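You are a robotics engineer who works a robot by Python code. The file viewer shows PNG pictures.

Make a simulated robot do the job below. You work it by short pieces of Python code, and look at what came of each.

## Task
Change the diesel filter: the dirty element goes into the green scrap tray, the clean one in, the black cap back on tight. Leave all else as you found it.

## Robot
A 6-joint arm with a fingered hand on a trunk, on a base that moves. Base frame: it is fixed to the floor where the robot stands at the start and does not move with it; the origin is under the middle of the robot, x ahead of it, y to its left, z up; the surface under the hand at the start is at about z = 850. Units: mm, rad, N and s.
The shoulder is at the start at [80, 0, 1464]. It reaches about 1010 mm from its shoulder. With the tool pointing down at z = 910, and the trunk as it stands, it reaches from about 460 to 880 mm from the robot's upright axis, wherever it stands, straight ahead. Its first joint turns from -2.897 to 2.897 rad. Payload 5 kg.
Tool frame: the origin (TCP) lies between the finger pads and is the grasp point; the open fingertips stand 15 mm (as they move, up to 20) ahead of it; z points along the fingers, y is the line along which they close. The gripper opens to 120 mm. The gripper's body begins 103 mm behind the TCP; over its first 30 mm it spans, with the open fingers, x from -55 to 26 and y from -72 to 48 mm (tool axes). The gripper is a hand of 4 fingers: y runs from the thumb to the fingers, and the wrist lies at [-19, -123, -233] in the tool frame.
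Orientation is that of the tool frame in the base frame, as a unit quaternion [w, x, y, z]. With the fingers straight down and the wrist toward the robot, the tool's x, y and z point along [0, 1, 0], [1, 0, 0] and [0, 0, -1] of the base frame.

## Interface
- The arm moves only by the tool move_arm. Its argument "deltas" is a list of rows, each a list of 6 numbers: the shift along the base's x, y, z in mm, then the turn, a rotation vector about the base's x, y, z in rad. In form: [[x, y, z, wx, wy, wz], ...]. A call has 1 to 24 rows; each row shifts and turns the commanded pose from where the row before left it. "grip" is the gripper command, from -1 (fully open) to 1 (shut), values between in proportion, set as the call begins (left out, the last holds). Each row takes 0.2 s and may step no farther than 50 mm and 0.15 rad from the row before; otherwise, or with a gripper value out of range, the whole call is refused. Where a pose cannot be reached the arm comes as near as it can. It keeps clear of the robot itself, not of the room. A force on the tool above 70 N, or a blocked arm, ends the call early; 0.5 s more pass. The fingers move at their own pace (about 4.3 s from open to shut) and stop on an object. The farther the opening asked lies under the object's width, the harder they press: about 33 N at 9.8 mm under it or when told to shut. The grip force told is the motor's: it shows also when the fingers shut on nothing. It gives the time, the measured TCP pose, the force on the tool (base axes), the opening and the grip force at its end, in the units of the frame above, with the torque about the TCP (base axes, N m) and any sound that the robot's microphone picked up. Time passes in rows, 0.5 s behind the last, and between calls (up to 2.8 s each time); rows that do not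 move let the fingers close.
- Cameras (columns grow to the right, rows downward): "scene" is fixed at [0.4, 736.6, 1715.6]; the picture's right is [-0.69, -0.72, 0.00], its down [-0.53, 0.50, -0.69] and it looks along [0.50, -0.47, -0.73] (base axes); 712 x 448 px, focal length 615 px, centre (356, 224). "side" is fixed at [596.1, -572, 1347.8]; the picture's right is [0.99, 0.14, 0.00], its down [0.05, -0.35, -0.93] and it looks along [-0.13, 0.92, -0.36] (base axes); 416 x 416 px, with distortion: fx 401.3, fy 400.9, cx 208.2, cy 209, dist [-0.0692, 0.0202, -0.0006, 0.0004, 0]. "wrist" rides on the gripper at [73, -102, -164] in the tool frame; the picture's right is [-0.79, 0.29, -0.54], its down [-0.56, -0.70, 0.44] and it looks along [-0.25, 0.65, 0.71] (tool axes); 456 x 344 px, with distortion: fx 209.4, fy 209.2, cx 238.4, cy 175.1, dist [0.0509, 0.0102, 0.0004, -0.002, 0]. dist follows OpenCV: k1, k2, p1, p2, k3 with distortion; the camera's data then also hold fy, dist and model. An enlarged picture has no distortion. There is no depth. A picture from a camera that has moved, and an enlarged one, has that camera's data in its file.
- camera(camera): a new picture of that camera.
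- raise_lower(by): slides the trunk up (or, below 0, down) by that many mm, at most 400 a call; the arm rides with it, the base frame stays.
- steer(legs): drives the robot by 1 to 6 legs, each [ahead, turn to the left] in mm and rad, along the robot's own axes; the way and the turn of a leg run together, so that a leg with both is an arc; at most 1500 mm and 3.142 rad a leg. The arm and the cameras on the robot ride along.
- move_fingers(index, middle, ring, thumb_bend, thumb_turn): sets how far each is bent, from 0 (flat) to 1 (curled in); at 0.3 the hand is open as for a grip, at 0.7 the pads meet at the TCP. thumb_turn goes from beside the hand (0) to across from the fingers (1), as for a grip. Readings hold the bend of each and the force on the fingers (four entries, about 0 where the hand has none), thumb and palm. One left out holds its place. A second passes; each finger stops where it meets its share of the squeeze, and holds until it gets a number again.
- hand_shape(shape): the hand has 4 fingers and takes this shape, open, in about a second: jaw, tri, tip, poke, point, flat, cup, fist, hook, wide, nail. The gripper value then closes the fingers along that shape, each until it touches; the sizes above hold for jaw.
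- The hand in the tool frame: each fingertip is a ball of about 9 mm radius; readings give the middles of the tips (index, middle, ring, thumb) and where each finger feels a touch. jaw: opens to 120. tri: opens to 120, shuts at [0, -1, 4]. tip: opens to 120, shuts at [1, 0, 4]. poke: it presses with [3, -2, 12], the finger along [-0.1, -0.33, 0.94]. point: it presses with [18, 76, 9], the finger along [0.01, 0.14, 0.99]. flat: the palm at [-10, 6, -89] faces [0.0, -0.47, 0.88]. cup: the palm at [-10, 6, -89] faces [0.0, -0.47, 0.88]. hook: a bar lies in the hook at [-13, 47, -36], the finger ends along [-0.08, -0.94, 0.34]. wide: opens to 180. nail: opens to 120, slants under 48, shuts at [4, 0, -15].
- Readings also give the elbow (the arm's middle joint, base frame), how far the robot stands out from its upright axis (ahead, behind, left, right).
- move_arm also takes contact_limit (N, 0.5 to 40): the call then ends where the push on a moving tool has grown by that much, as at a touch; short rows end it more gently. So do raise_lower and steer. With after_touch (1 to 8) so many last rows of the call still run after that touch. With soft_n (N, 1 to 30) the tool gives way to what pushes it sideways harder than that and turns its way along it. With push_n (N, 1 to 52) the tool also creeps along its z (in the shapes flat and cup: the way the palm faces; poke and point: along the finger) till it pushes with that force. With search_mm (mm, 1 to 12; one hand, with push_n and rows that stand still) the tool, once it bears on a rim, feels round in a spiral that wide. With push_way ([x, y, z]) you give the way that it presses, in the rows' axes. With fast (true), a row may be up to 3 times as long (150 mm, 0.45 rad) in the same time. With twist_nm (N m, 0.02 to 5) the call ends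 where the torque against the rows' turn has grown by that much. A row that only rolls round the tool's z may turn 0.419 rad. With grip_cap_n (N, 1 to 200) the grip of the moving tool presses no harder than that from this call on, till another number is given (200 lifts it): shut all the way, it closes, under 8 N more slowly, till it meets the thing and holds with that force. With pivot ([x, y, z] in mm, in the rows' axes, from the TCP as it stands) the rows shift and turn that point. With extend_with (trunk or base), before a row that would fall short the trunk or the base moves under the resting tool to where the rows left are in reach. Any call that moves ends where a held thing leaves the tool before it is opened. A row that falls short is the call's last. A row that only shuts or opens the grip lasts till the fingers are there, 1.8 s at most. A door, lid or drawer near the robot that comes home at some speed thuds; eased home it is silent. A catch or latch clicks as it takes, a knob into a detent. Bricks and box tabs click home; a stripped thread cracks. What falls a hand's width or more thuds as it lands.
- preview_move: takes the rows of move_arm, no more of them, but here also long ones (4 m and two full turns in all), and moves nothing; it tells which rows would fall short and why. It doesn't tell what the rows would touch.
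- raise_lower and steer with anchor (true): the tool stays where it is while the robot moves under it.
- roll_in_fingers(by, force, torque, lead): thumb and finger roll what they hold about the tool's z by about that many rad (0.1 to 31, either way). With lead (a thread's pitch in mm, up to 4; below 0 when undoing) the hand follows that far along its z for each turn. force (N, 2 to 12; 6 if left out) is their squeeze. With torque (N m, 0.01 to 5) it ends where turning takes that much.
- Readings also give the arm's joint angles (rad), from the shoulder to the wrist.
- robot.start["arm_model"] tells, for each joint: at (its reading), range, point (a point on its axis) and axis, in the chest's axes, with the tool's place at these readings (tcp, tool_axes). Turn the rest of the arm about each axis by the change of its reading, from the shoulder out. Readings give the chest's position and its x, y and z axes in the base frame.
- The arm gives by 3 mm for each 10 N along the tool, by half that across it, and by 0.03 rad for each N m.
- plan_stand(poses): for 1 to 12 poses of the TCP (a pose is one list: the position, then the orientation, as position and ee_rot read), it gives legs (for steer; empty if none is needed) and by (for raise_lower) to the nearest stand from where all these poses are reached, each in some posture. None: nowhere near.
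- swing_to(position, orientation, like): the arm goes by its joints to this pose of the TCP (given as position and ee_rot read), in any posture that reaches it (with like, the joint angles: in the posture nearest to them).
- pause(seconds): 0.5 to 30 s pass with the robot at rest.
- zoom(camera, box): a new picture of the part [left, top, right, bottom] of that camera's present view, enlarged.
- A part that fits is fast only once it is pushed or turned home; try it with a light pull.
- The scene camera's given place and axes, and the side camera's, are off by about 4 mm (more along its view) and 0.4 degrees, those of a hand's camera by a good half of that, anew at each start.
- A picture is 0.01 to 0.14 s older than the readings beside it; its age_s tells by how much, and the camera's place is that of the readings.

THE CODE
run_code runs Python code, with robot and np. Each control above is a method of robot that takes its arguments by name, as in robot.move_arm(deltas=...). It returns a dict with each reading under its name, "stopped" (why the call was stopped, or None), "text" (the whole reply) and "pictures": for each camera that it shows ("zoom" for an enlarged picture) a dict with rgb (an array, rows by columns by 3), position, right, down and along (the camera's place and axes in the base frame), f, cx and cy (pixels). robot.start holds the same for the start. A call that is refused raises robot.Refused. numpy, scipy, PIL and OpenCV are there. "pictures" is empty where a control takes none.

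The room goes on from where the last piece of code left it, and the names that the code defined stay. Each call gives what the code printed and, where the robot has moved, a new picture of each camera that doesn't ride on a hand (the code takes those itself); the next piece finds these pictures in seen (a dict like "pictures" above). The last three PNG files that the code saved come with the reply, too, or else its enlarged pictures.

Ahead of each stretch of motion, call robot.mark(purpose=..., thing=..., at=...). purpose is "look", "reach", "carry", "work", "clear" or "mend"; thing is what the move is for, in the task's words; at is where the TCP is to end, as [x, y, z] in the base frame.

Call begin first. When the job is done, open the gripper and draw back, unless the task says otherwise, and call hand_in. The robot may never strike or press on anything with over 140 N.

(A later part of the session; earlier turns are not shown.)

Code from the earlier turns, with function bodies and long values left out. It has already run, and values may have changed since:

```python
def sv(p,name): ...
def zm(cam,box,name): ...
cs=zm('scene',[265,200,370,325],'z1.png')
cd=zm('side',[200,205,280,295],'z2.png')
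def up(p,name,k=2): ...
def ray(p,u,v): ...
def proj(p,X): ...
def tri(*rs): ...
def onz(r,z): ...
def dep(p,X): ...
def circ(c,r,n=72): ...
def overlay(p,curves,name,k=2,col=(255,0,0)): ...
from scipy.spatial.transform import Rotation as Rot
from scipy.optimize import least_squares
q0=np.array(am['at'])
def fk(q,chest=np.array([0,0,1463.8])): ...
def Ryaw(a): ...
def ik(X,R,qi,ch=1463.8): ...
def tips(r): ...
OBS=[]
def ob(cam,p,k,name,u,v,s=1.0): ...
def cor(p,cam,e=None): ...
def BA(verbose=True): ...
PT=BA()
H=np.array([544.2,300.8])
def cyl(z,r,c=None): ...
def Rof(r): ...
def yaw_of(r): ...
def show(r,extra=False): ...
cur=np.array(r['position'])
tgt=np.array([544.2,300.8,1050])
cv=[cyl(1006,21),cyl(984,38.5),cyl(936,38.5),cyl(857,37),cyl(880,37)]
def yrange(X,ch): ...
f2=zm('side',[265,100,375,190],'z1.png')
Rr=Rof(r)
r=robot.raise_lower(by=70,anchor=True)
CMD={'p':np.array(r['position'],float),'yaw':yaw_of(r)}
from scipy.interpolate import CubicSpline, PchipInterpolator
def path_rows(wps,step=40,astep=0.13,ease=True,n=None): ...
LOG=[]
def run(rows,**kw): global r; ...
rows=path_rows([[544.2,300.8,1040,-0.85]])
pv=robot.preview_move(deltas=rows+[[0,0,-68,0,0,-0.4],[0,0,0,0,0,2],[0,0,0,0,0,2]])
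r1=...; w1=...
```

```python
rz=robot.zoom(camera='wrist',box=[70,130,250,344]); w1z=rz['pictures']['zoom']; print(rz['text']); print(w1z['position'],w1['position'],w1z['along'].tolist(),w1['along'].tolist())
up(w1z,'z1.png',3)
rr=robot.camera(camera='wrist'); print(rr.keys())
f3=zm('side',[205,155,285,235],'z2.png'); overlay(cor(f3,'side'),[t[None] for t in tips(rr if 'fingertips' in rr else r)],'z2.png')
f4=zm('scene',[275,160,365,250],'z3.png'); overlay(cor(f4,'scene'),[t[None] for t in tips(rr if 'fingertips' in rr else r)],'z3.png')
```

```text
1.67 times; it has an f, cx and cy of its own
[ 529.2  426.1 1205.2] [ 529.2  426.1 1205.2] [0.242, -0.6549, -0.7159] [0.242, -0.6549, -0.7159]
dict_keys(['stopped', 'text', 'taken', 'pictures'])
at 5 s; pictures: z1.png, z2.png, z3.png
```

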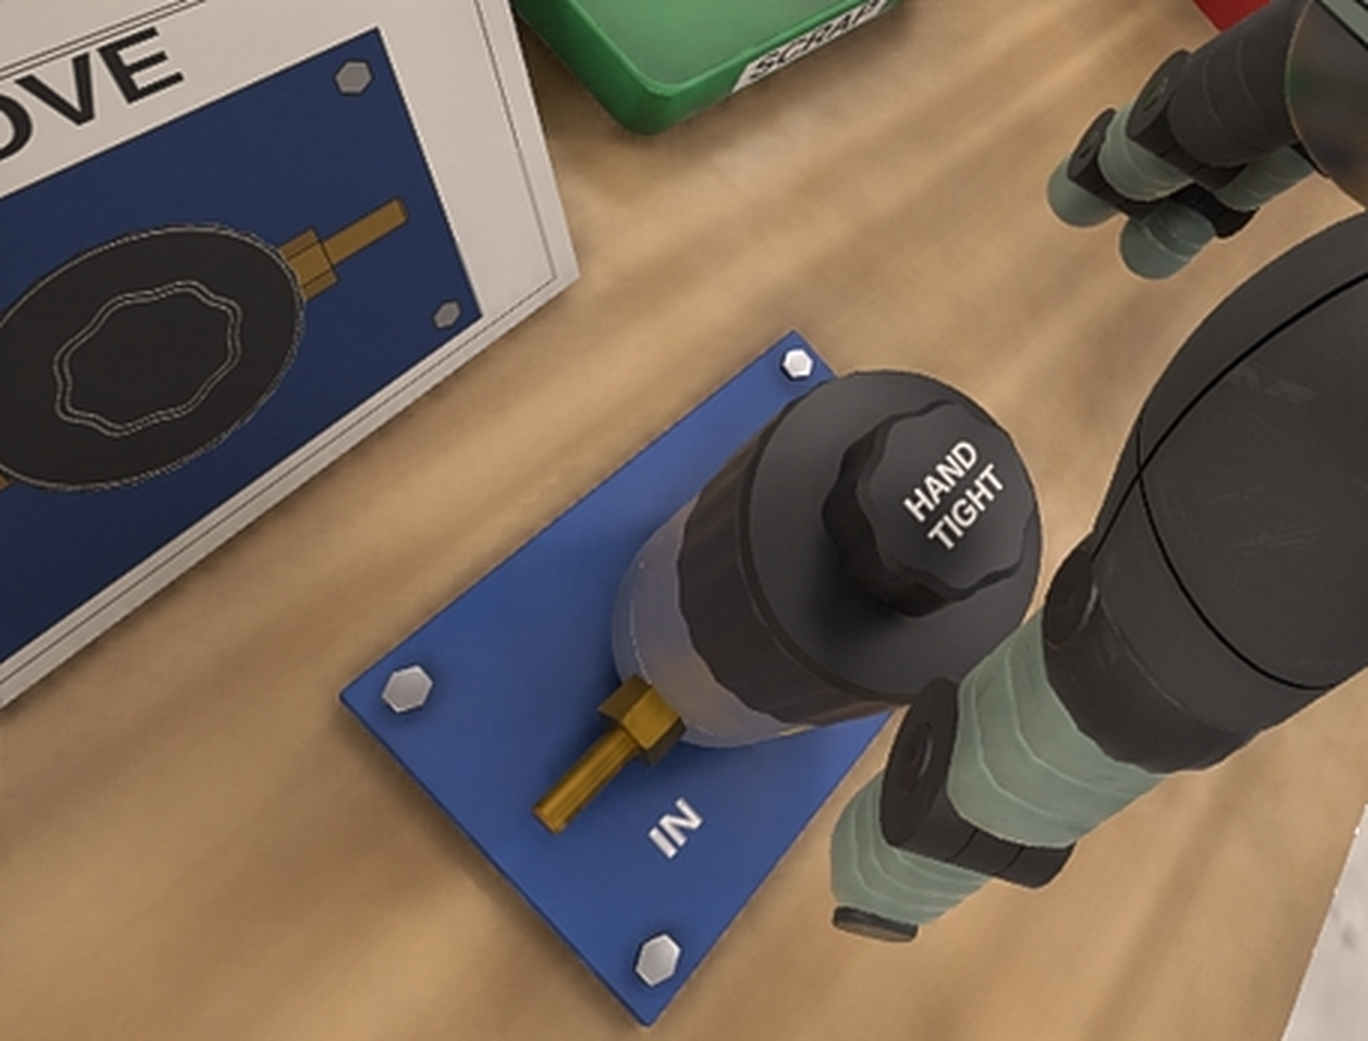

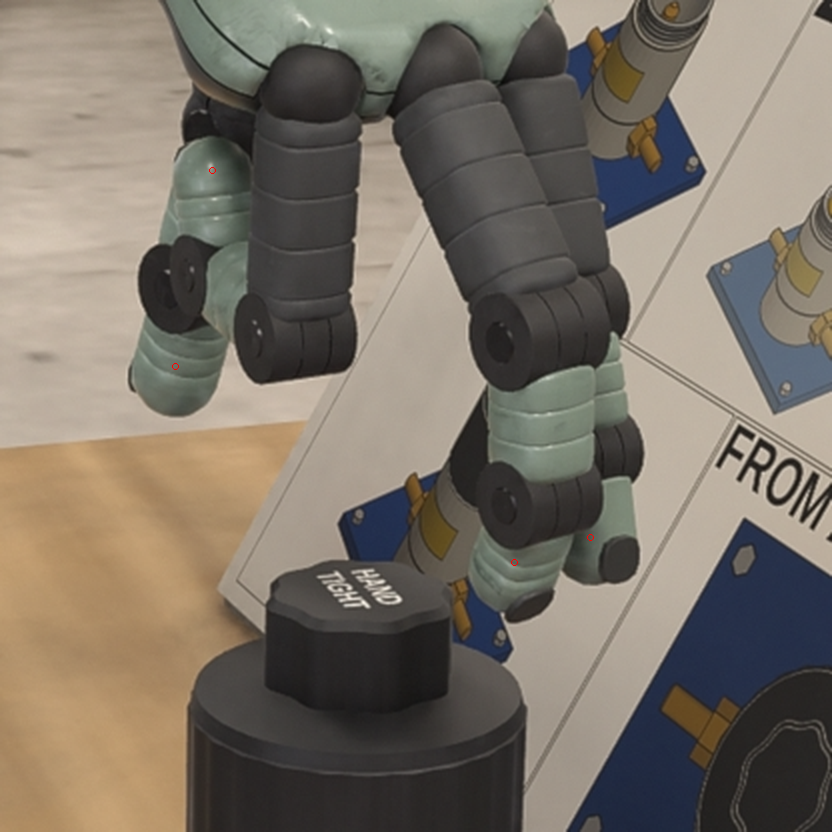

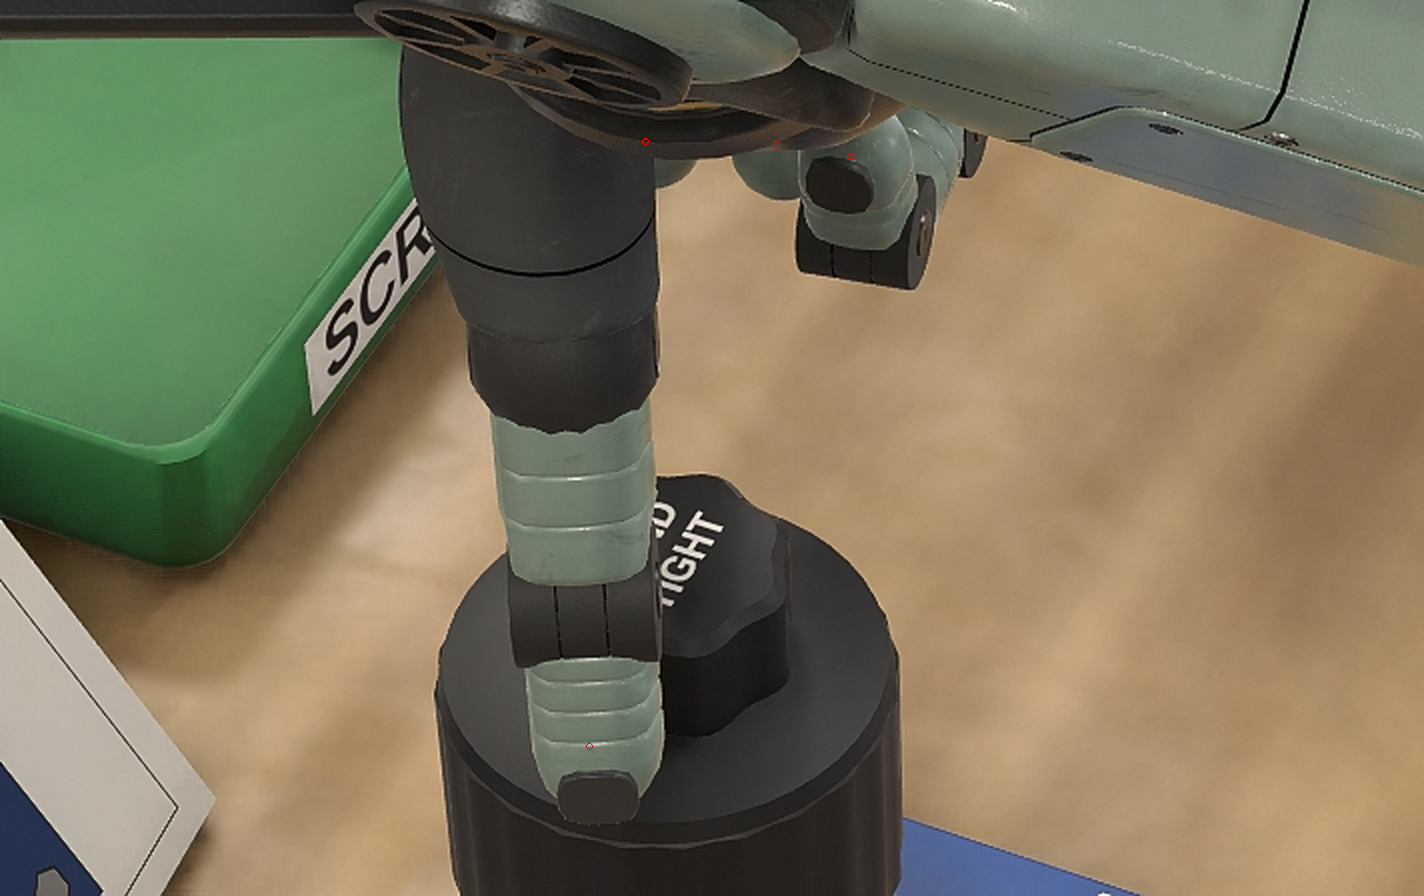

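```python
for n,uv in dict(A=(408,688),B=(659,958),D=(797,362),Dc=(793,330),cb1=(353,76),cb2=(446,314),cardc=(556,277),Bc=(651,1025),knob=(952,492)).items(): ob('wrist',w1z,3,n,*uv,0.7 if n!='knob' else 1.5)
t1=tips(r1)
ob('side',f3,2,t1[3],177,376,2); ob('side',f3,2,t1[2],212,178,2); ob('scene',f4,2,t1[3],597,750,4)
PT=BA(); print((PT['B']+PT['D'])/2,(PT['A']+PT['C'])/2, rr['taken'])
H=((PT['A']+PT['B']+PT['C']+PT['D'])/4)[:2]
cv=[cyl(1006,21),cyl(978,38.5),cyl(933,38.5),cyl(857,37)]
overlay(cor(w1z,'wrist'),cv+[t[None] for t in t1],'z1.png',3); overlay(cor(cd,'side'),cv,'z2.png')
```

```text
scene [ 1.59 -4.59 -8.79] [0.06 0.21 0.09]
side [-1.68  2.02  2.09] [ 0.2  -0.19  0.12]
wrist [ 1.14 -1.84 -0.81] [0.07 0.   0.08]
A [559.88 391.09 863.02] [0.83 0.67 1.76]
B [469.74 352.8  862.13] [0.76 0.72 1.04]
Bc [455.61 358.23 857.9 ] [0.77 0.72 1.04]
C [527.11 216.22 861.46] [0.79 0.91 0.93]
Cc [522.16 202.16 856.68] [0.81 0.93 0.93]
Ccb [521.98 202.52 850.96] [0.82 0.93 0.94]
D [617.73 254.51 861.68] [0.63 0.75 1.03]
Dc [631.27 248.78 856.6 ] [0.63 0.76 1.05]
Et [365.46 352.41 944.76] [0.86 0.89 0.86]
cardc [667.52 324.16 862.14] [0.6  0.63 1.19]
cb1 [694.74 379.36 948.03] [0.51 0.54 1.03]
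cb2 [657.25 360.11 874.49] [0.56 0.58 1.15]
knob [ 543.21  303.09 1006.78] [0.63 0.76 0.75]
l1 [733.17 238.37 879.75] [0.7  0.74 1.15]
l2 [733.24 237.84 859.44] [0.72 0.76 1.2 ]
l3 [768.02 155.65 879.6 ] [0.76 0.86 1.14]
l4 [767.78 155.6  859.97] [0.77 0.86 1.17]
rms 0.3837192394422477 []
[543.73 303.65 861.91] [543.5  303.66 862.24]
at 5 s; pictures: z1.png, z2.png
```

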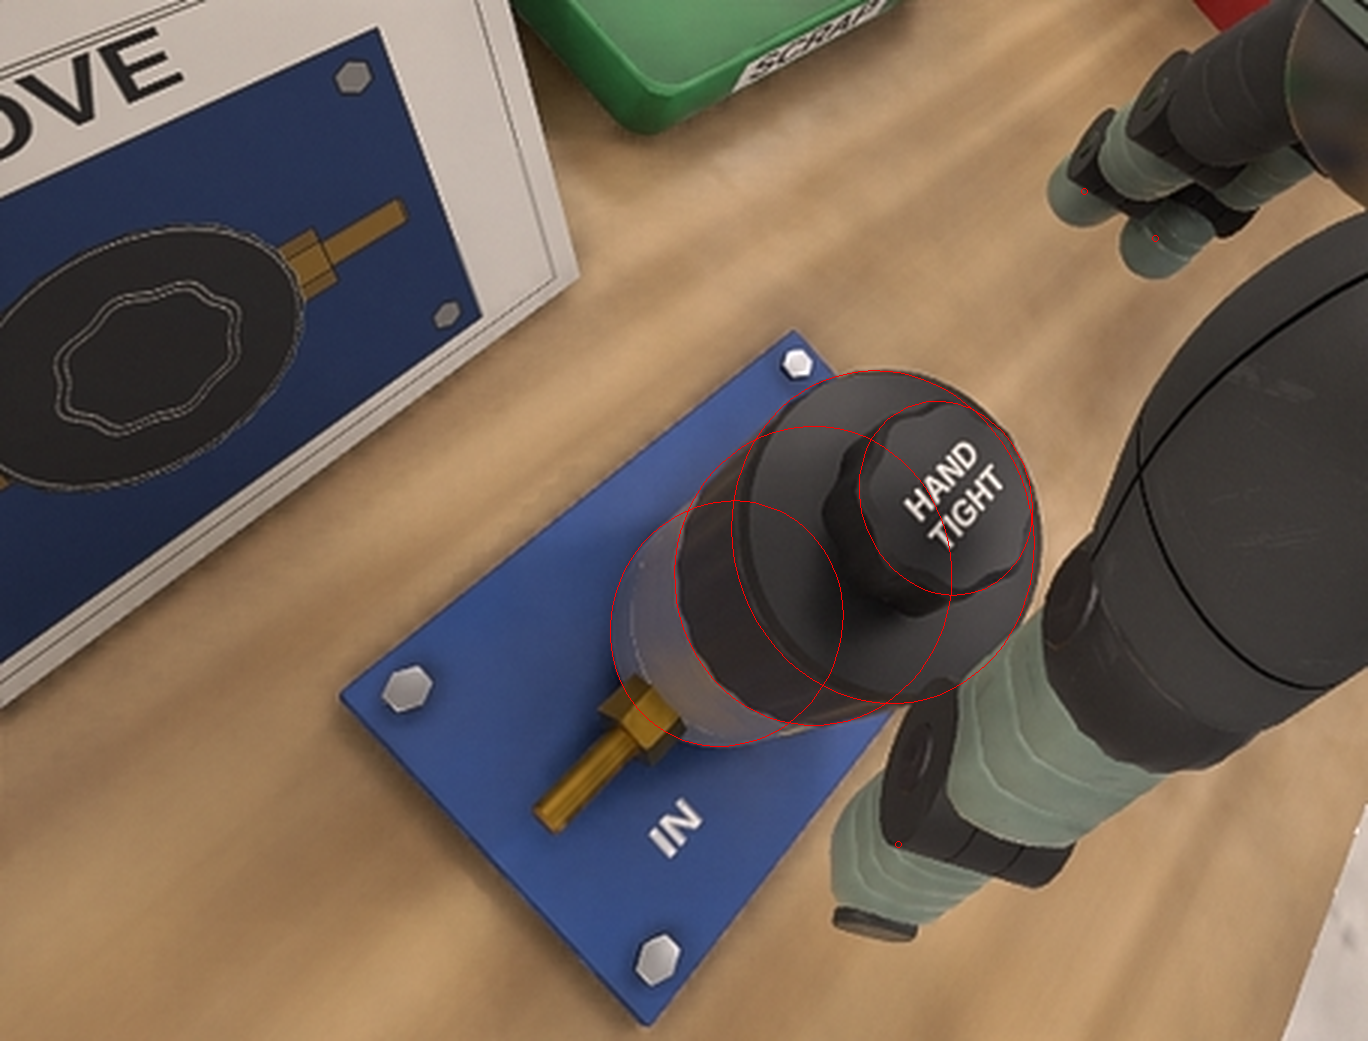

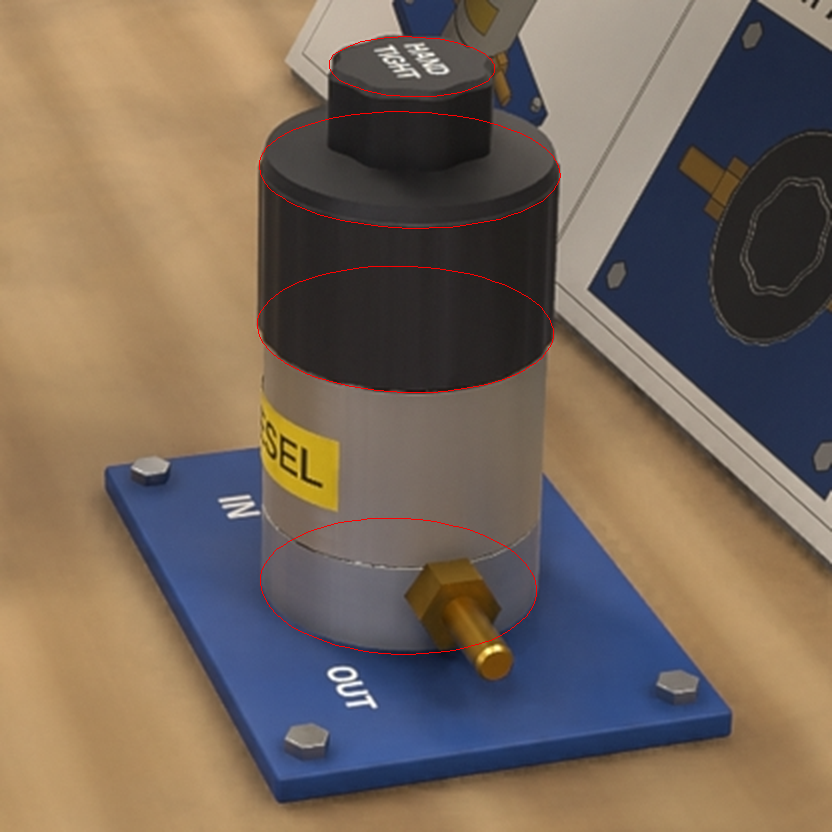

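```python
H=np.array([543.5,303.4])
def G(wd): return float(np.clip(1-2*wd/120,-1,1))
robot.mark(purpose='reach',thing='black cap',at=[543.5,303.4,972])
run(path_rows([[*H,972,-1.2]],step=20),grip=G(100)); print(r['fingertips'],r['joint angles'],r['chest position'])
```

```text
t 6.0 pos [542.1, 303.3, 970.2] yaw -1.194 zaxis [0.001, -0.006, -1.0] F [-0.6, -0.5, 0.8] M [-0.03, -0.04, 0.04] w 102.7 ff 0.1 [0.1, 0.0, 0.1, 0.0, 0.0, 0.1] stop None
   joints allow a turn about the tool's z of : [0.175, -4.538]
[[11.5, 59.1, 5.8], [-10.6, 58.0, 5.1], [-33.2, -8.1, -65.7], [-0.2, -60.9, 4.1]] [-0.799, 0.508, 0.0, 1.194, -0.63, -1.932, 1.836] [-0.7, -0.6, 1534.2]
at 6 s; pictures: scene, side
```

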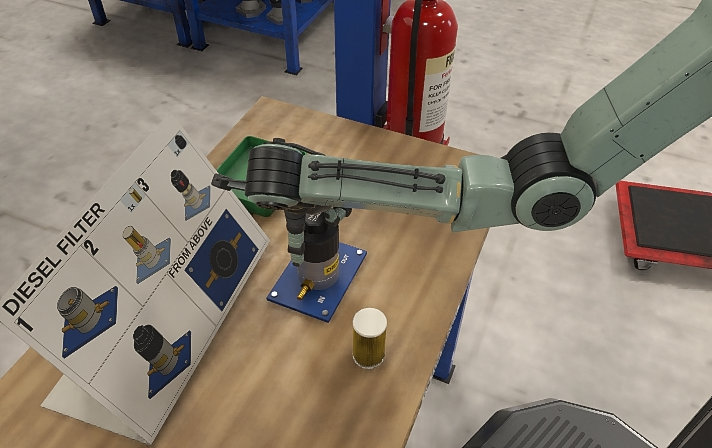

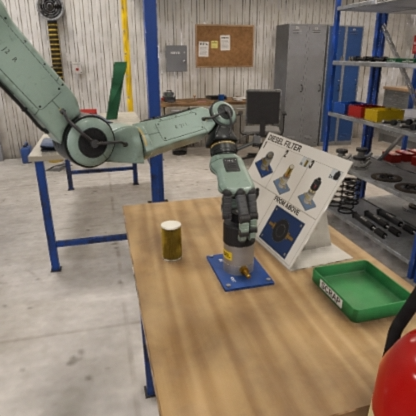

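```python
Z=[0,0,0,0,0,0]
run([Z],grip=1); print(r['text'])
def fitc(r):
    t=tips(r)[[0,1,3],:2]; s=least_squares(lambda v:np.linalg.norm(t-v[:2],axis=1)-v[2],[*t.mean(0),45]); return s.x
print(fitc(r))
def look(k=2):
    global Ld,Lw
    Ld=zm('side',[195,185,285,285],'z1.png'); up(Ld,'z1.png')
    Lw=zm('wrist',[150,130,320,344],'z2.png'); up(Lw,'z2.png')
look()
```

```text
t 8.7 pos [542.1, 303.4, 969.9] yaw -1.203 zaxis [-0.002, -0.002, -1.0] F [-1.6, -0.2, -0.5] M [0.1, 0.01, -0.01] w 63.0 ff 32.8 [14.1, 16.1, 0.1, 0.1, 31.7, 0.0] stop None
   mean force : [-0.18, -0.18, -0.14]
   touch : [[9.8, 38.2, 5.3], [-9.3, 38.4, 5.3], None, [-0.7, -35.8, 3.8]]
   joints allow a turn about the tool's z of : [0.175, -4.538]
clock: 8.7
position: [542.1, 303.4, 969.9]
ee_rot: [0.001, 0.983, 0.183, -0.001]
contact_force: [-1.6, -0.2, -0.5]
mean force: [-0.18, -0.18, -0.14]
moment: [0.1, 0.01, -0.01]
gripper_width: 63.0
finger_force: 32.8
shape: tri
bend: [0.47, 0.47, 0.99, 0.5, 1.0]
finger forces: [14.1, 16.1, 0.1, 0.1, 31.7, 0.0]
fingertips: [[11.9, 42.9, 5.2], [-10.6, 43.3, 4.4], [-33.3, -7.5, -72.2], [-0.8, -42.7, 3.7]]
touch: [[9.8, 38.2, 5.3], [-9.3, 38.4, 5.3], -, [-0.7, -35.8, 3.8]]
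joint angles: [-0.798, 0.511, 0.0, 1.189, -0.625, -1.934, 1.843]
elbow: [241.4, 165.5, 1200.1]
joints allow a turn about the tool's z of: [0.175, -4.538]
trunk travel left (down, up): [-813.0, 27.0]
robot x, y, heading: [-1.8, -5.4, 0.005]
stands out: [591.0, 296.0, 479.0, 338.0]
chest position: [-0.6, -0.1, 1534.8]
chest axes: [[1.0, 0.0001, 0.0003], [-0.0001, 1.0, 0.0], [-0.0003, 0.0, 1.0]]
[542.34 302.48  43.64]
at 9 s; pictures: scene, side, z1.png, z2.png
```

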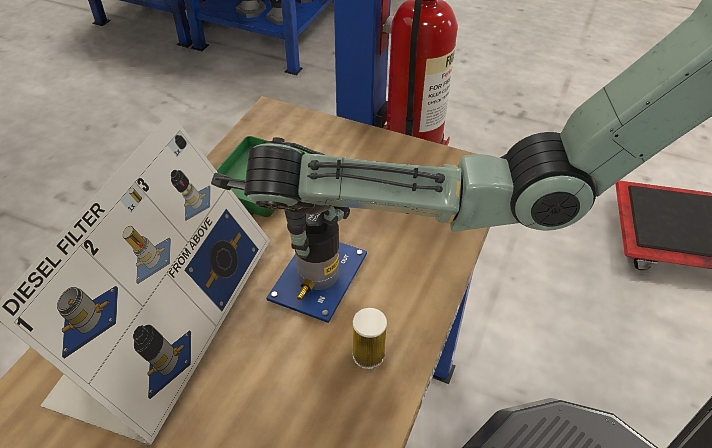

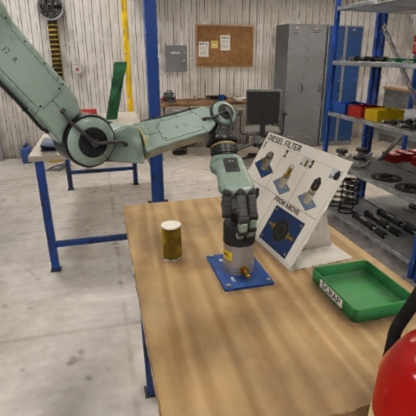

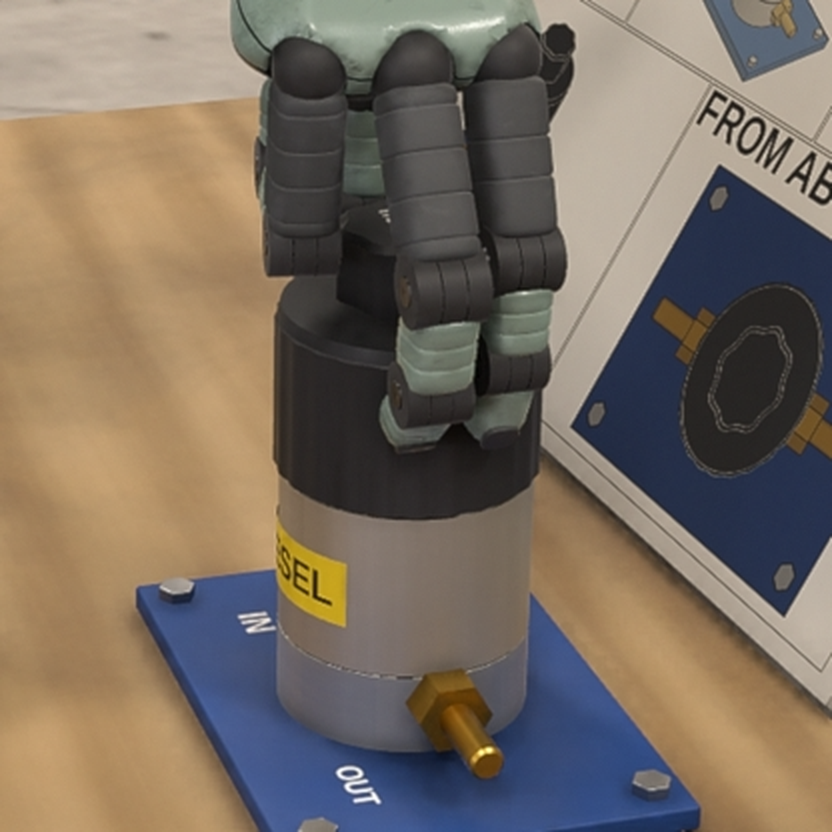

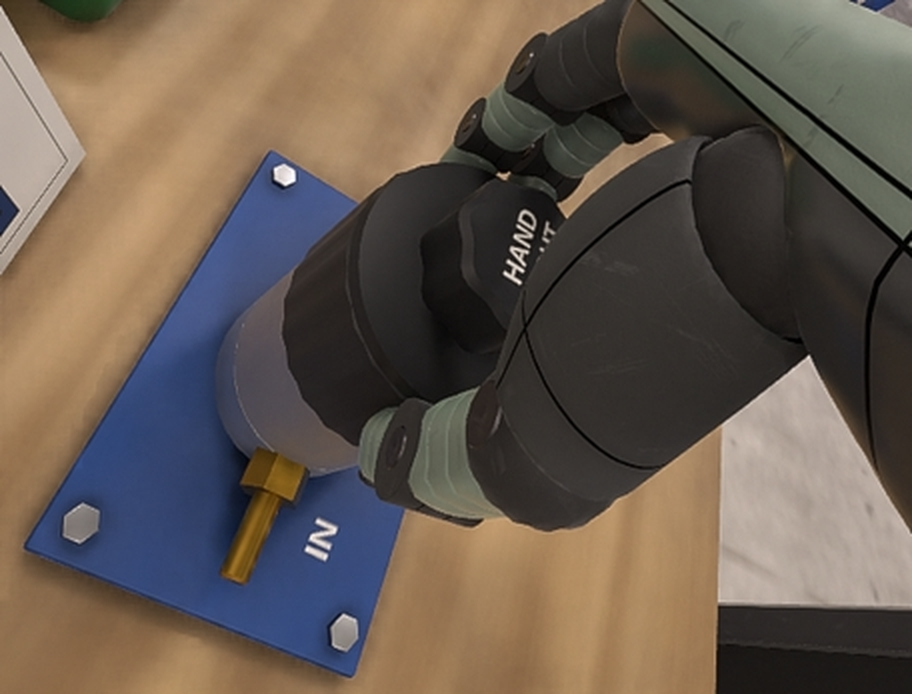

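```python
robot.mark(purpose='work',thing='black cap',at=[543,303,973])
Lw0=Lw; rgrip0=r
run([[0,0,0.03,0,0,0.06]]*2+[[0,0,0.06,0,0,0.12]]*6,twist_nm=2.5); print(r['fingertips'])
look()
```

```text
t 10.8 pos [543.0, 303.2, 971.2] yaw -0.365 zaxis [0.001, 0.003, -1.0] F [-1.9, -2.0, -4.9] M [0.01, 0.01, -0.09] w 59.8 ff 33.2 [13.6, 17.6, 0.2, 0.0, 33.0, 0.1] stop None
   touch : [[10.3, 37.2, 4.4], [-10.5, 37.4, 4.8], None, [-2.4, -35.2, 4.0]]
   joints allow a turn about the tool's z of : [1.047, -3.84]
[[11.9, 42.9, 5.2], [-10.6, 43.3, 4.4], [-33.0, -5.4, -77.9], [-2.3, -43.4, 4.1]]
at 11 s; pictures: scene, side, z1.png, z2.png
```

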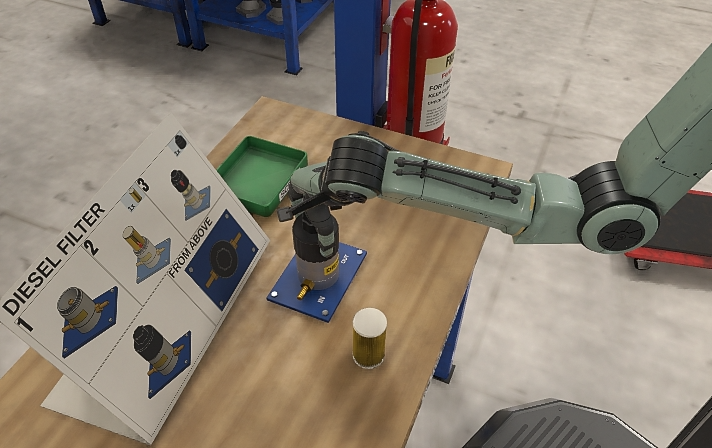

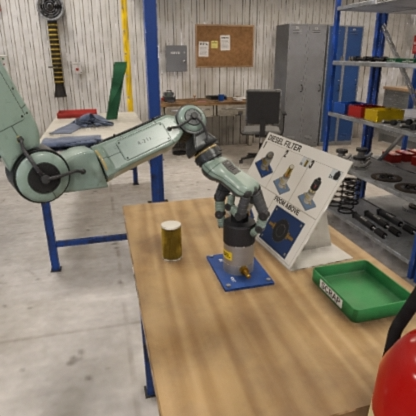

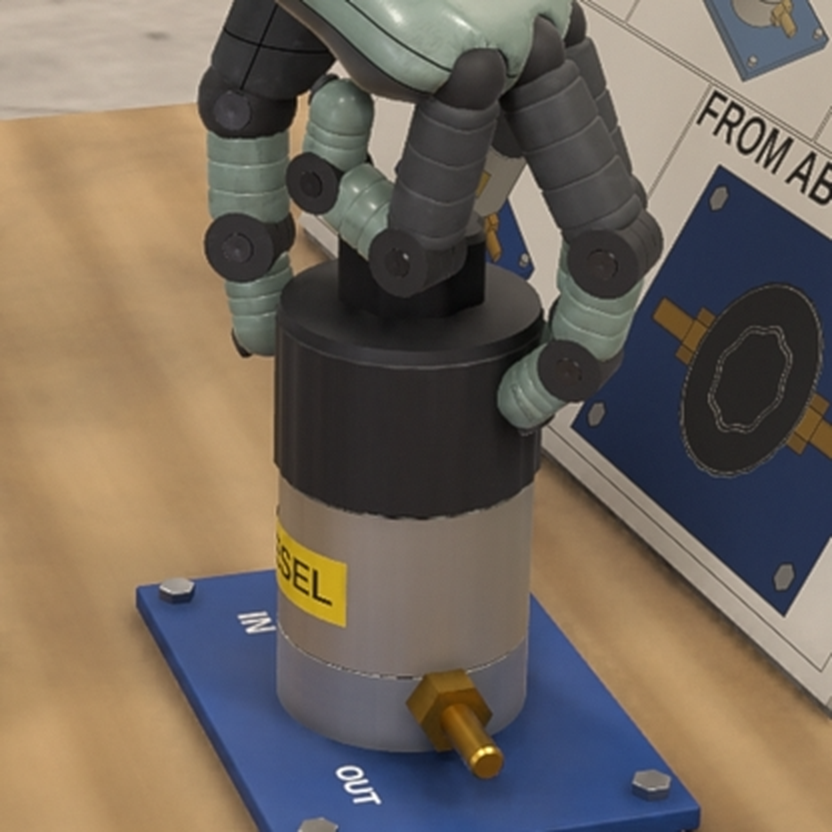

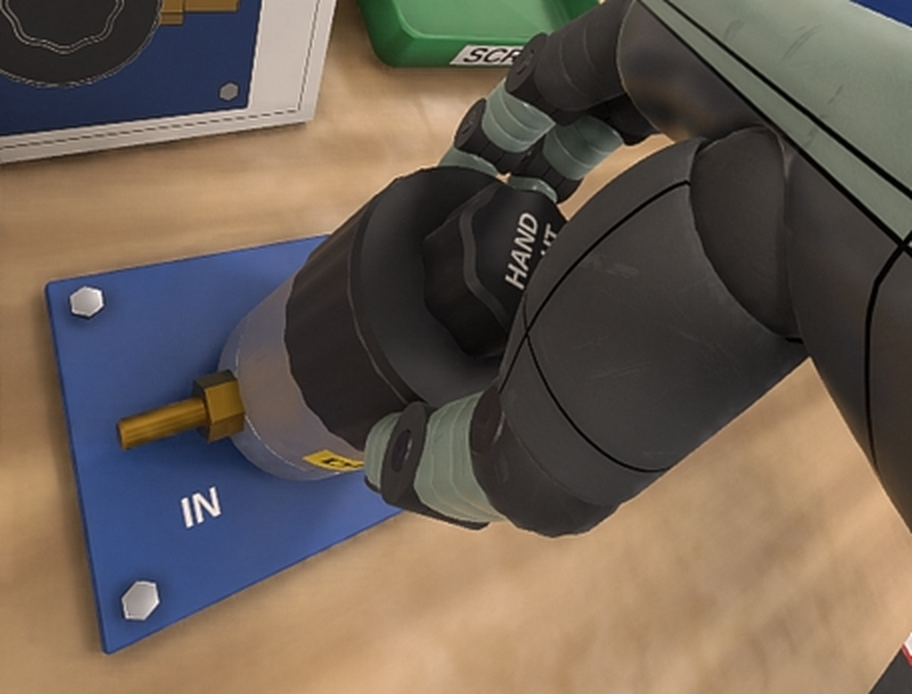

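```python
n=22; da=(2.75-CMD['yaw'])/n
run([[0,0,0.5*da,0,0,da]]*n,twist_nm=1.5); print(r['fingertips'],r['joint angles'],CMD)
look()
```

```text
t 15.7 pos [546.1, 302.5, 972.6] yaw 2.750 zaxis [0.006, 0.002, -1.0] F [2.1, -3.8, -6.4] M [-0.01, 0.0, -0.09] w 59.7 ff 33.1 [13.9, 15.2, 0.0, 0.0, 33.3, 0.0] stop None
   touch : [[9.6, 37.1, 4.9], [-10.6, 35.5, 4.2], None, [0.5, -37.4, 4.1]]
   joints allow a turn about the tool's z of : [4.014, -0.698]
[[11.8, 42.1, 4.6], [-10.9, 42.2, 4.6], [-33.0, -5.4, -77.9], [0.8, -44.1, 3.7]] [-0.436, 0.757, 0.0, 0.756, 0.496, -1.936, -2.234] {'p': array([543.5 , 303.4 , 973.97]), 'yaw': np.float64(2.7500000000000013)}
at 16 s; pictures: scene, side, z1.png, z2.png
```

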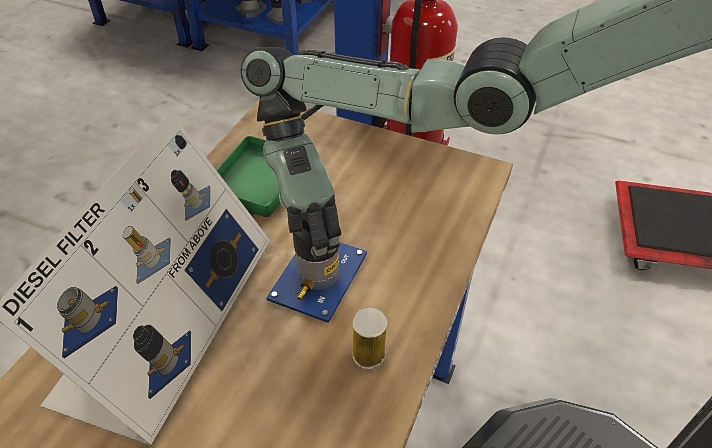

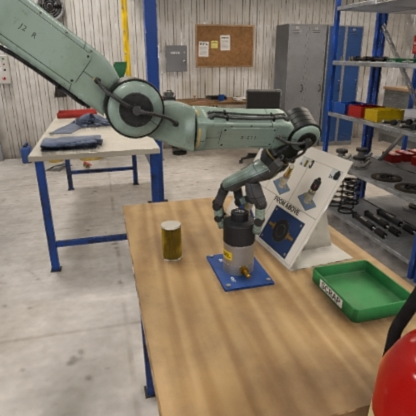

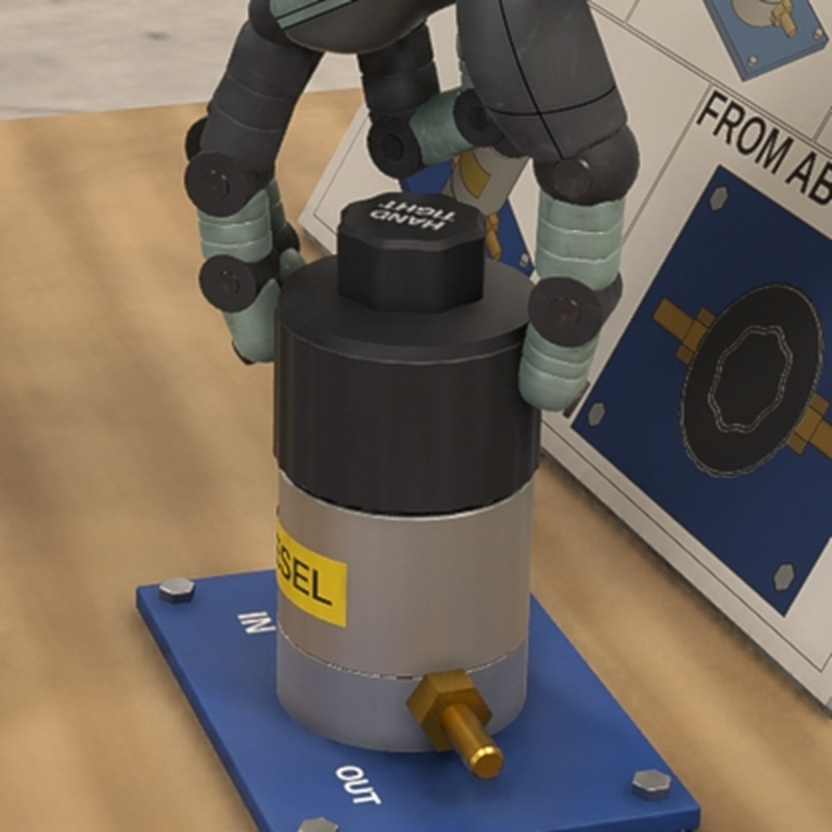

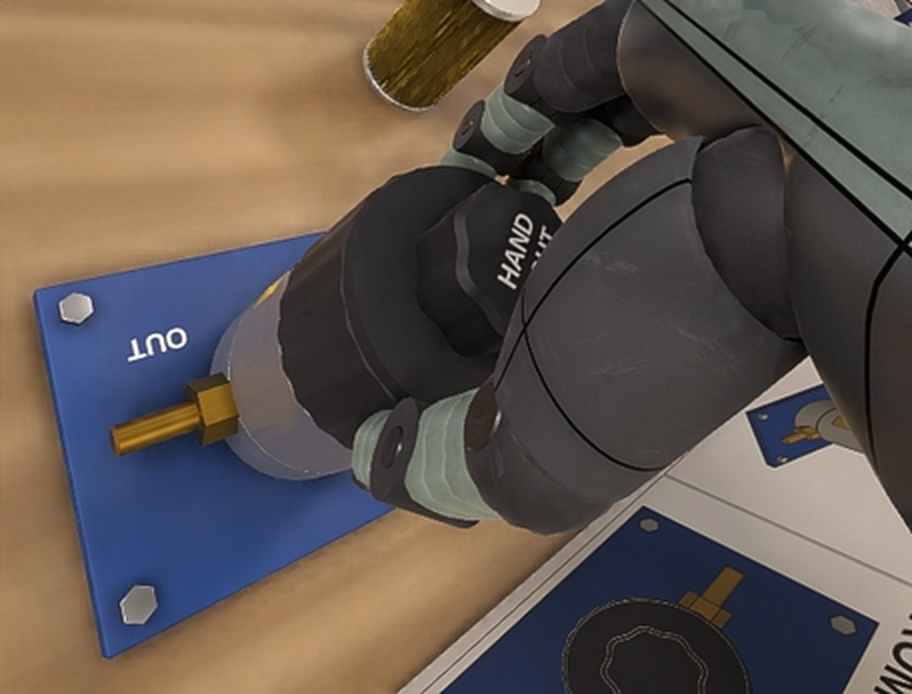

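```python
for n,uv in dict(A=(81,522),B=(343,632),D=(284,174),Dc=(272,151),cardc=(67,157)).items(): ob('wrist',Lw0,2,n,*uv,0.8)
for n,uv in dict(C=(76,307),D=(139,604),Cc=(34,291),Dc=(105,657),cb2=(649,524),cb1=(843,623)).items(): ob('wrist',Lw,2,n,*uv,0.8)
wE=zm('wrist',[170,90,270,170],'z3.png')
PT=BA(); print((PT['B']+PT['D'])/2,(PT['A']+PT['C'])/2)
overlay(cor(wE,'wrist'),[cyl(PT['Et'][2]-1,26,PT['Et'][:2]),cyl(851,26,PT['Et'][:2])],'z3.png')
robot.mark(purpose='work',thing='black cap',at=[543,303,974])
d=-1.2-CMD['yaw']; wg=np.r_[.4,.8,np.ones(11),.8,.4]; 
run([Z]+[[0,0,0,0,0,float(d*x/wg.sum())] for x in wg],grip=G(102))
run([Z],grip=1); print(r['fingertips'])
look()
```

```text
scene [ 3.84 -1.83 -9.66] [0.22 0.1  0.1 ]
side [-0.24  5.42 -0.15] [ 0.37 -0.3  -0.18]
wrist [ 1.4   2.23 -2.12] [0.63 0.11 0.32]
A [560.36 391.08 862.16] [0.56 0.46 1.68]
B [469.82 352.9  861.46] [0.46 0.46 1.08]
Bc [455.47 358.01 857.64] [0.47 0.48 1.08]
C [528.01 214.96 860.9 ] [0.46 0.49 0.95]
Cc [522.96 200.88 856.2 ] [0.47 0.48 0.95]
Ccb [522.71 201.82 850.43] [0.6  0.72 0.96]
D [618.92 253.47 861.51] [0.38 0.46 0.99]
Dc [632.42 247.46 856.54] [0.38 0.51 1.02]
Et [365.17 351.91 944.02] [0.63 0.69 0.89]
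cardc [668.43 324.04 862.46] [0.5  0.48 1.15]
cb1 [689.73 381.26 954.35] [1.87 0.85 2.58]
cb2 [655.97 360.8  877.03] [0.73 0.56 1.47]
knob [ 542.73  303.01 1006.7 ] [0.54 0.63 0.75]
l1 [733.84 238.2  880.23] [0.64 0.61 1.09]
l2 [734.   237.69 859.92] [0.65 0.62 1.14]
l3 [768.95 155.38 880.07] [0.72 0.71 1.09]
l4 [768.79 155.34 860.44] [0.72 0.72 1.12]
rms 21.98856499821443 [('side', 'cb1', array([-4.88, -6.59])), ('side', 'cb2', array([-1.41, -2.55])), ('wrist', 'cb1', array([-12.31,   0.47])), ('wrist', 'cb2', array([-4.27,  0.91])), ('wrist', 'A', array([2.31, 0.43])), ('wrist', 'B', array([ 2.36, -0.19])), ('wrist', 'cardc', array([1.73, 2.48])), ('wrist', 'Dc', array([ 2.66, -1.28])), ('wrist', 'cb2', array([-119.35,  115.56])), ('wrist', 'cb1', array([-96.51, 171.73]))]
[544.37 303.19 861.49] [544.18 303.02 861.53]
t 21.5 pos [543.2, 304.4, 976.1] yaw -1.199 zaxis [0.01, -0.0, -1.0] F [0.9, 0.3, 0.0] M [0.03, -0.02, -0.01] w 101.9 ff 0.0 [0.0, 0.1, 0.0, 0.0, 0.0, 0.1] stop None
   joints allow a turn about the tool's z of : [0.175, -4.712]
t 23.6 pos [542.8, 303.2, 974.4] yaw -1.197 zaxis [0.006, -0.001, -1.0] F [-0.4, 0.1, 0.5] M [0.02, -0.01, -0.06] w 63.0 ff 32.7 [16.1, 14.9, 0.1, 0.1, 32.2, 0.0] stop None
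   mean force : [-0.21, -0.02, -0.13]
   touch : [[10.9, 38.9, 5.3], [-8.9, 38.6, 3.6], None, [0.4, -33.5, 4.2]]
   joints allow a turn about the tool's z of : [0.175, -4.712]
[[10.2, 44.5, 4.2], [-12.1, 43.5, 4.6], [-33.0, -8.8, -71.8], [0.3, -40.5, 3.7]]
at 24 s; pictures: scene, side, z3.png, z1.png, z2.png
```

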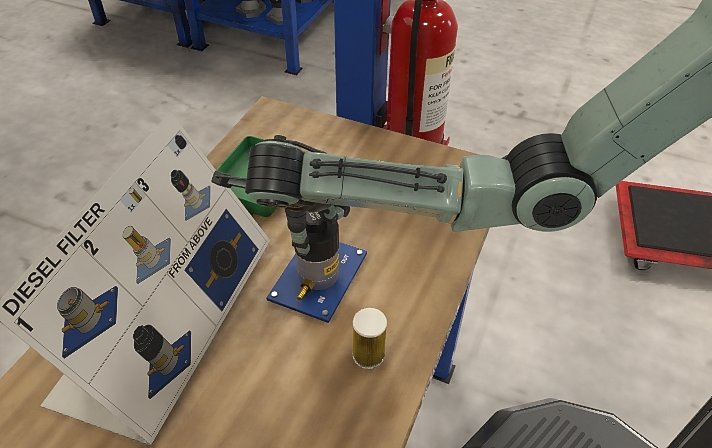

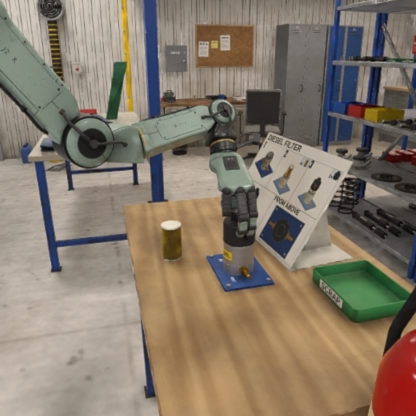

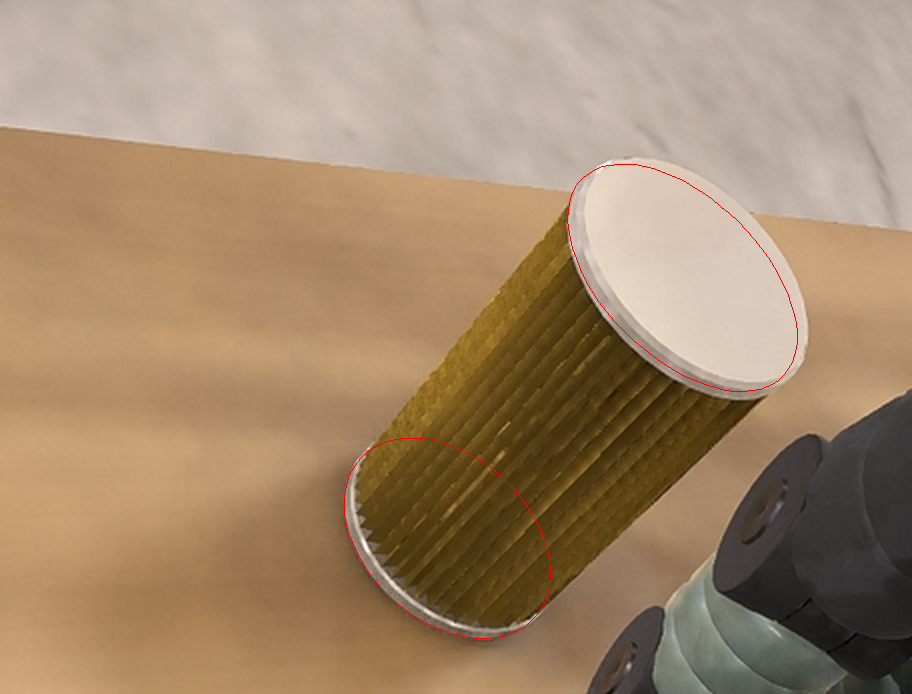

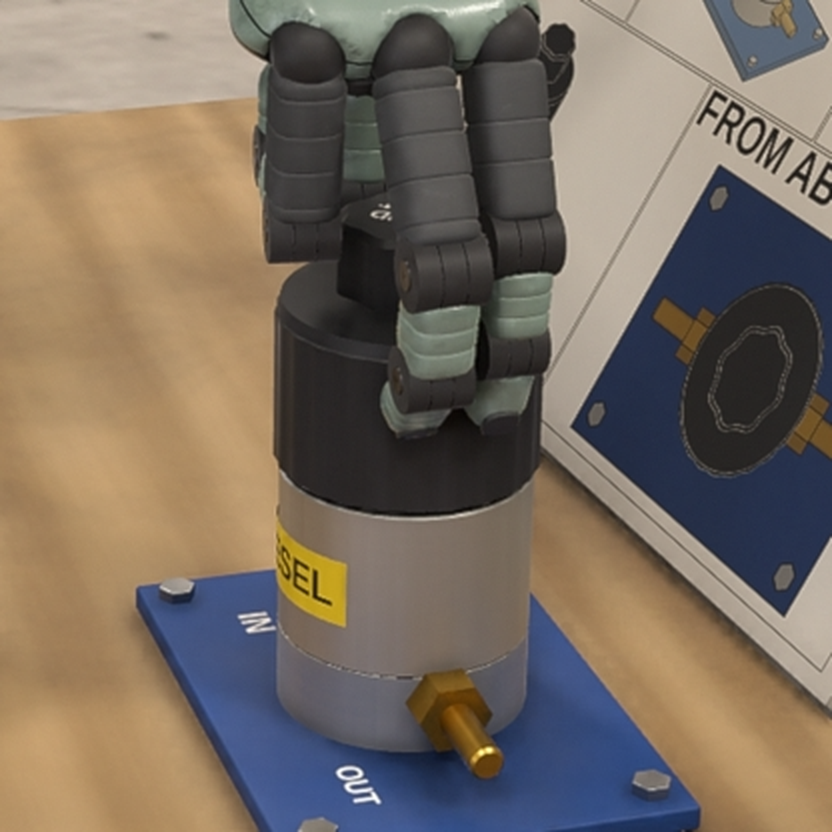

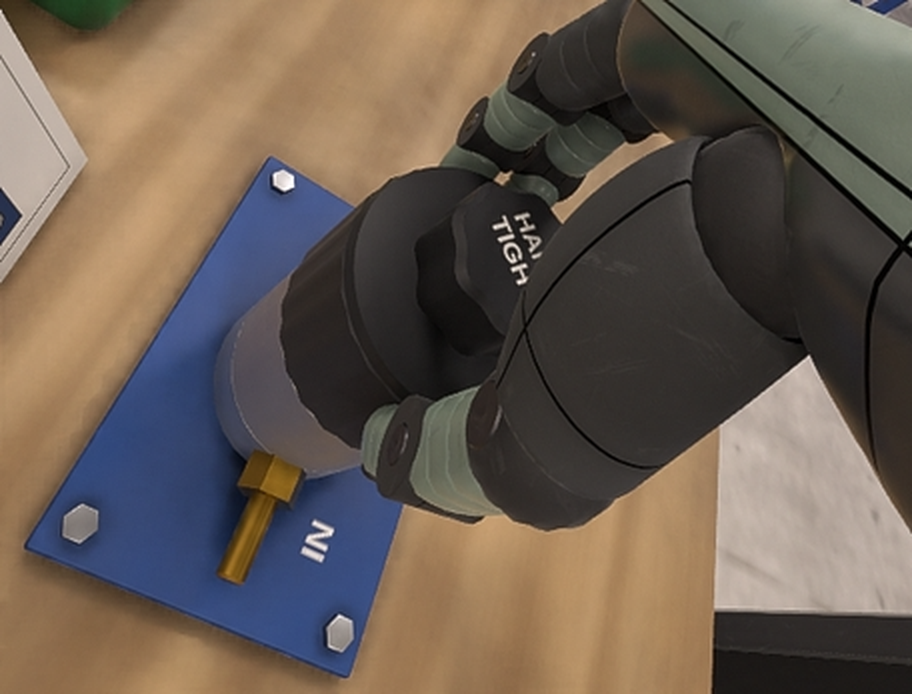

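```python
OBS.pop();OBS.pop(); ob('wrist',wE,2,'Et',693,271,1.5)
PT=BA(); print((PT['B']+PT['D'])/2,(PT['A']+PT['C'])/2)
robot.mark(purpose='work',thing='black cap',at=[543,303,978])
n=12; da=(0.5-CMD['yaw'])/n
run([[0,0,0.5*da+(0.5 if i<4 else 0),0,0,da] for i in range(n)],twist_nm=1.5)
if r['contact_force'][2]<-3 and not r['stopped']:
    n=11; da=(2.1-CMD['yaw'])/n
    run([[0,0,0.5*da,0,0,da]]*n,twist_nm=1.5)
print(CMD,r['fingertips']); look()
```

```text
scene [ 2.28 -3.76 -8.16] [0.13 0.2  0.02]
side [-2.02  1.21  0.61] [ 0.13 -0.17  0.09]
wrist [ 2.55 -0.92  0.09] [ 0.2  -0.11  0.05]
A [560.68 389.86 861.15] [0.52 0.41 1.59]
B [470.03 351.76 861.53] [0.43 0.42 1.  ]
Bc [455.54 357.1  857.71] [0.44 0.45 1.03]
C [527.32 215.3  861.29] [0.43 0.44 0.91]
Cc [522.28 201.27 856.57] [0.43 0.44 0.92]
Ccb [522.24 201.55 850.77] [0.56 0.69 0.93]
D [618.29 253.52 861.65] [0.31 0.37 0.94]
Dc [631.75 247.51 856.56] [0.31 0.38 0.94]
Et [365.52 351.48 944.45] [0.57 0.54 0.77]
cardc [668.24 323.27 861.82] [0.48 0.44 1.11]
cb1 [694.89 378.44 947.48] [0.47 0.41 0.94]
cb2 [657.42 359.18 874.03] [0.45 0.41 1.06]
knob [ 543.18  302.35 1006.66] [0.5  0.6  0.75]
l1 [733.63 237.6  879.5 ] [0.61 0.57 1.06]
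l2 [733.71 237.07 859.18] [0.62 0.59 1.11]
l3 [768.56 154.95 879.46] [0.67 0.68 1.06]
l4 [768.33 154.88 859.8 ] [0.66 0.68 1.08]
rms 0.6486270309015768 [('wrist', 'cardc', array([1.26, 3.29]))]
[544.16 302.64 861.59] [544.   302.58 861.22]
t 26.4 pos [544.0, 301.4, 976.7] yaw 0.500 zaxis [0.001, -0.003, -1.0] F [-2.2, -5.2, -4.8] M [-0.06, 0.08, -0.02] w 59.7 ff 33.2 [14.6, 13.7, 0.0, 0.0, 34.2, 0.0] stop None
   touch : [[11.2, 36.9, 4.6], [-9.0, 37.6, 5.3], None, [0.2, -35.8, 3.6]]
   joints allow a turn about the tool's z of : [1.745, -2.967]
t 29.1 pos [546.1, 302.2, 977.6] yaw 2.099 zaxis [0.002, -0.001, -1.0] F [1.3, -6.3, -7.5] M [-0.08, -0.05, -0.02] w 59.7 ff 32.6 [14.2, 12.8, 0.0, 0.0, 32.9, 0.1] stop None
   touch : [[11.8, 36.8, 5.7], [-9.6, 36.4, 5.2], None, [0.6, -37.0, 4.2]]
   joints allow a turn about the tool's z of : [3.491, -1.396]
{'p': array([543.5 , 303.4 , 977.62]), 'yaw': np.float64(2.1000000000000005)} [[11.5, 43.1, 5.0], [-12.0, 42.2, 5.2], [-32.7, -5.7, -78.9], [1.2, -44.1, 3.4]]
at 29 s; pictures: scene, side, z1.png, z2.png
```

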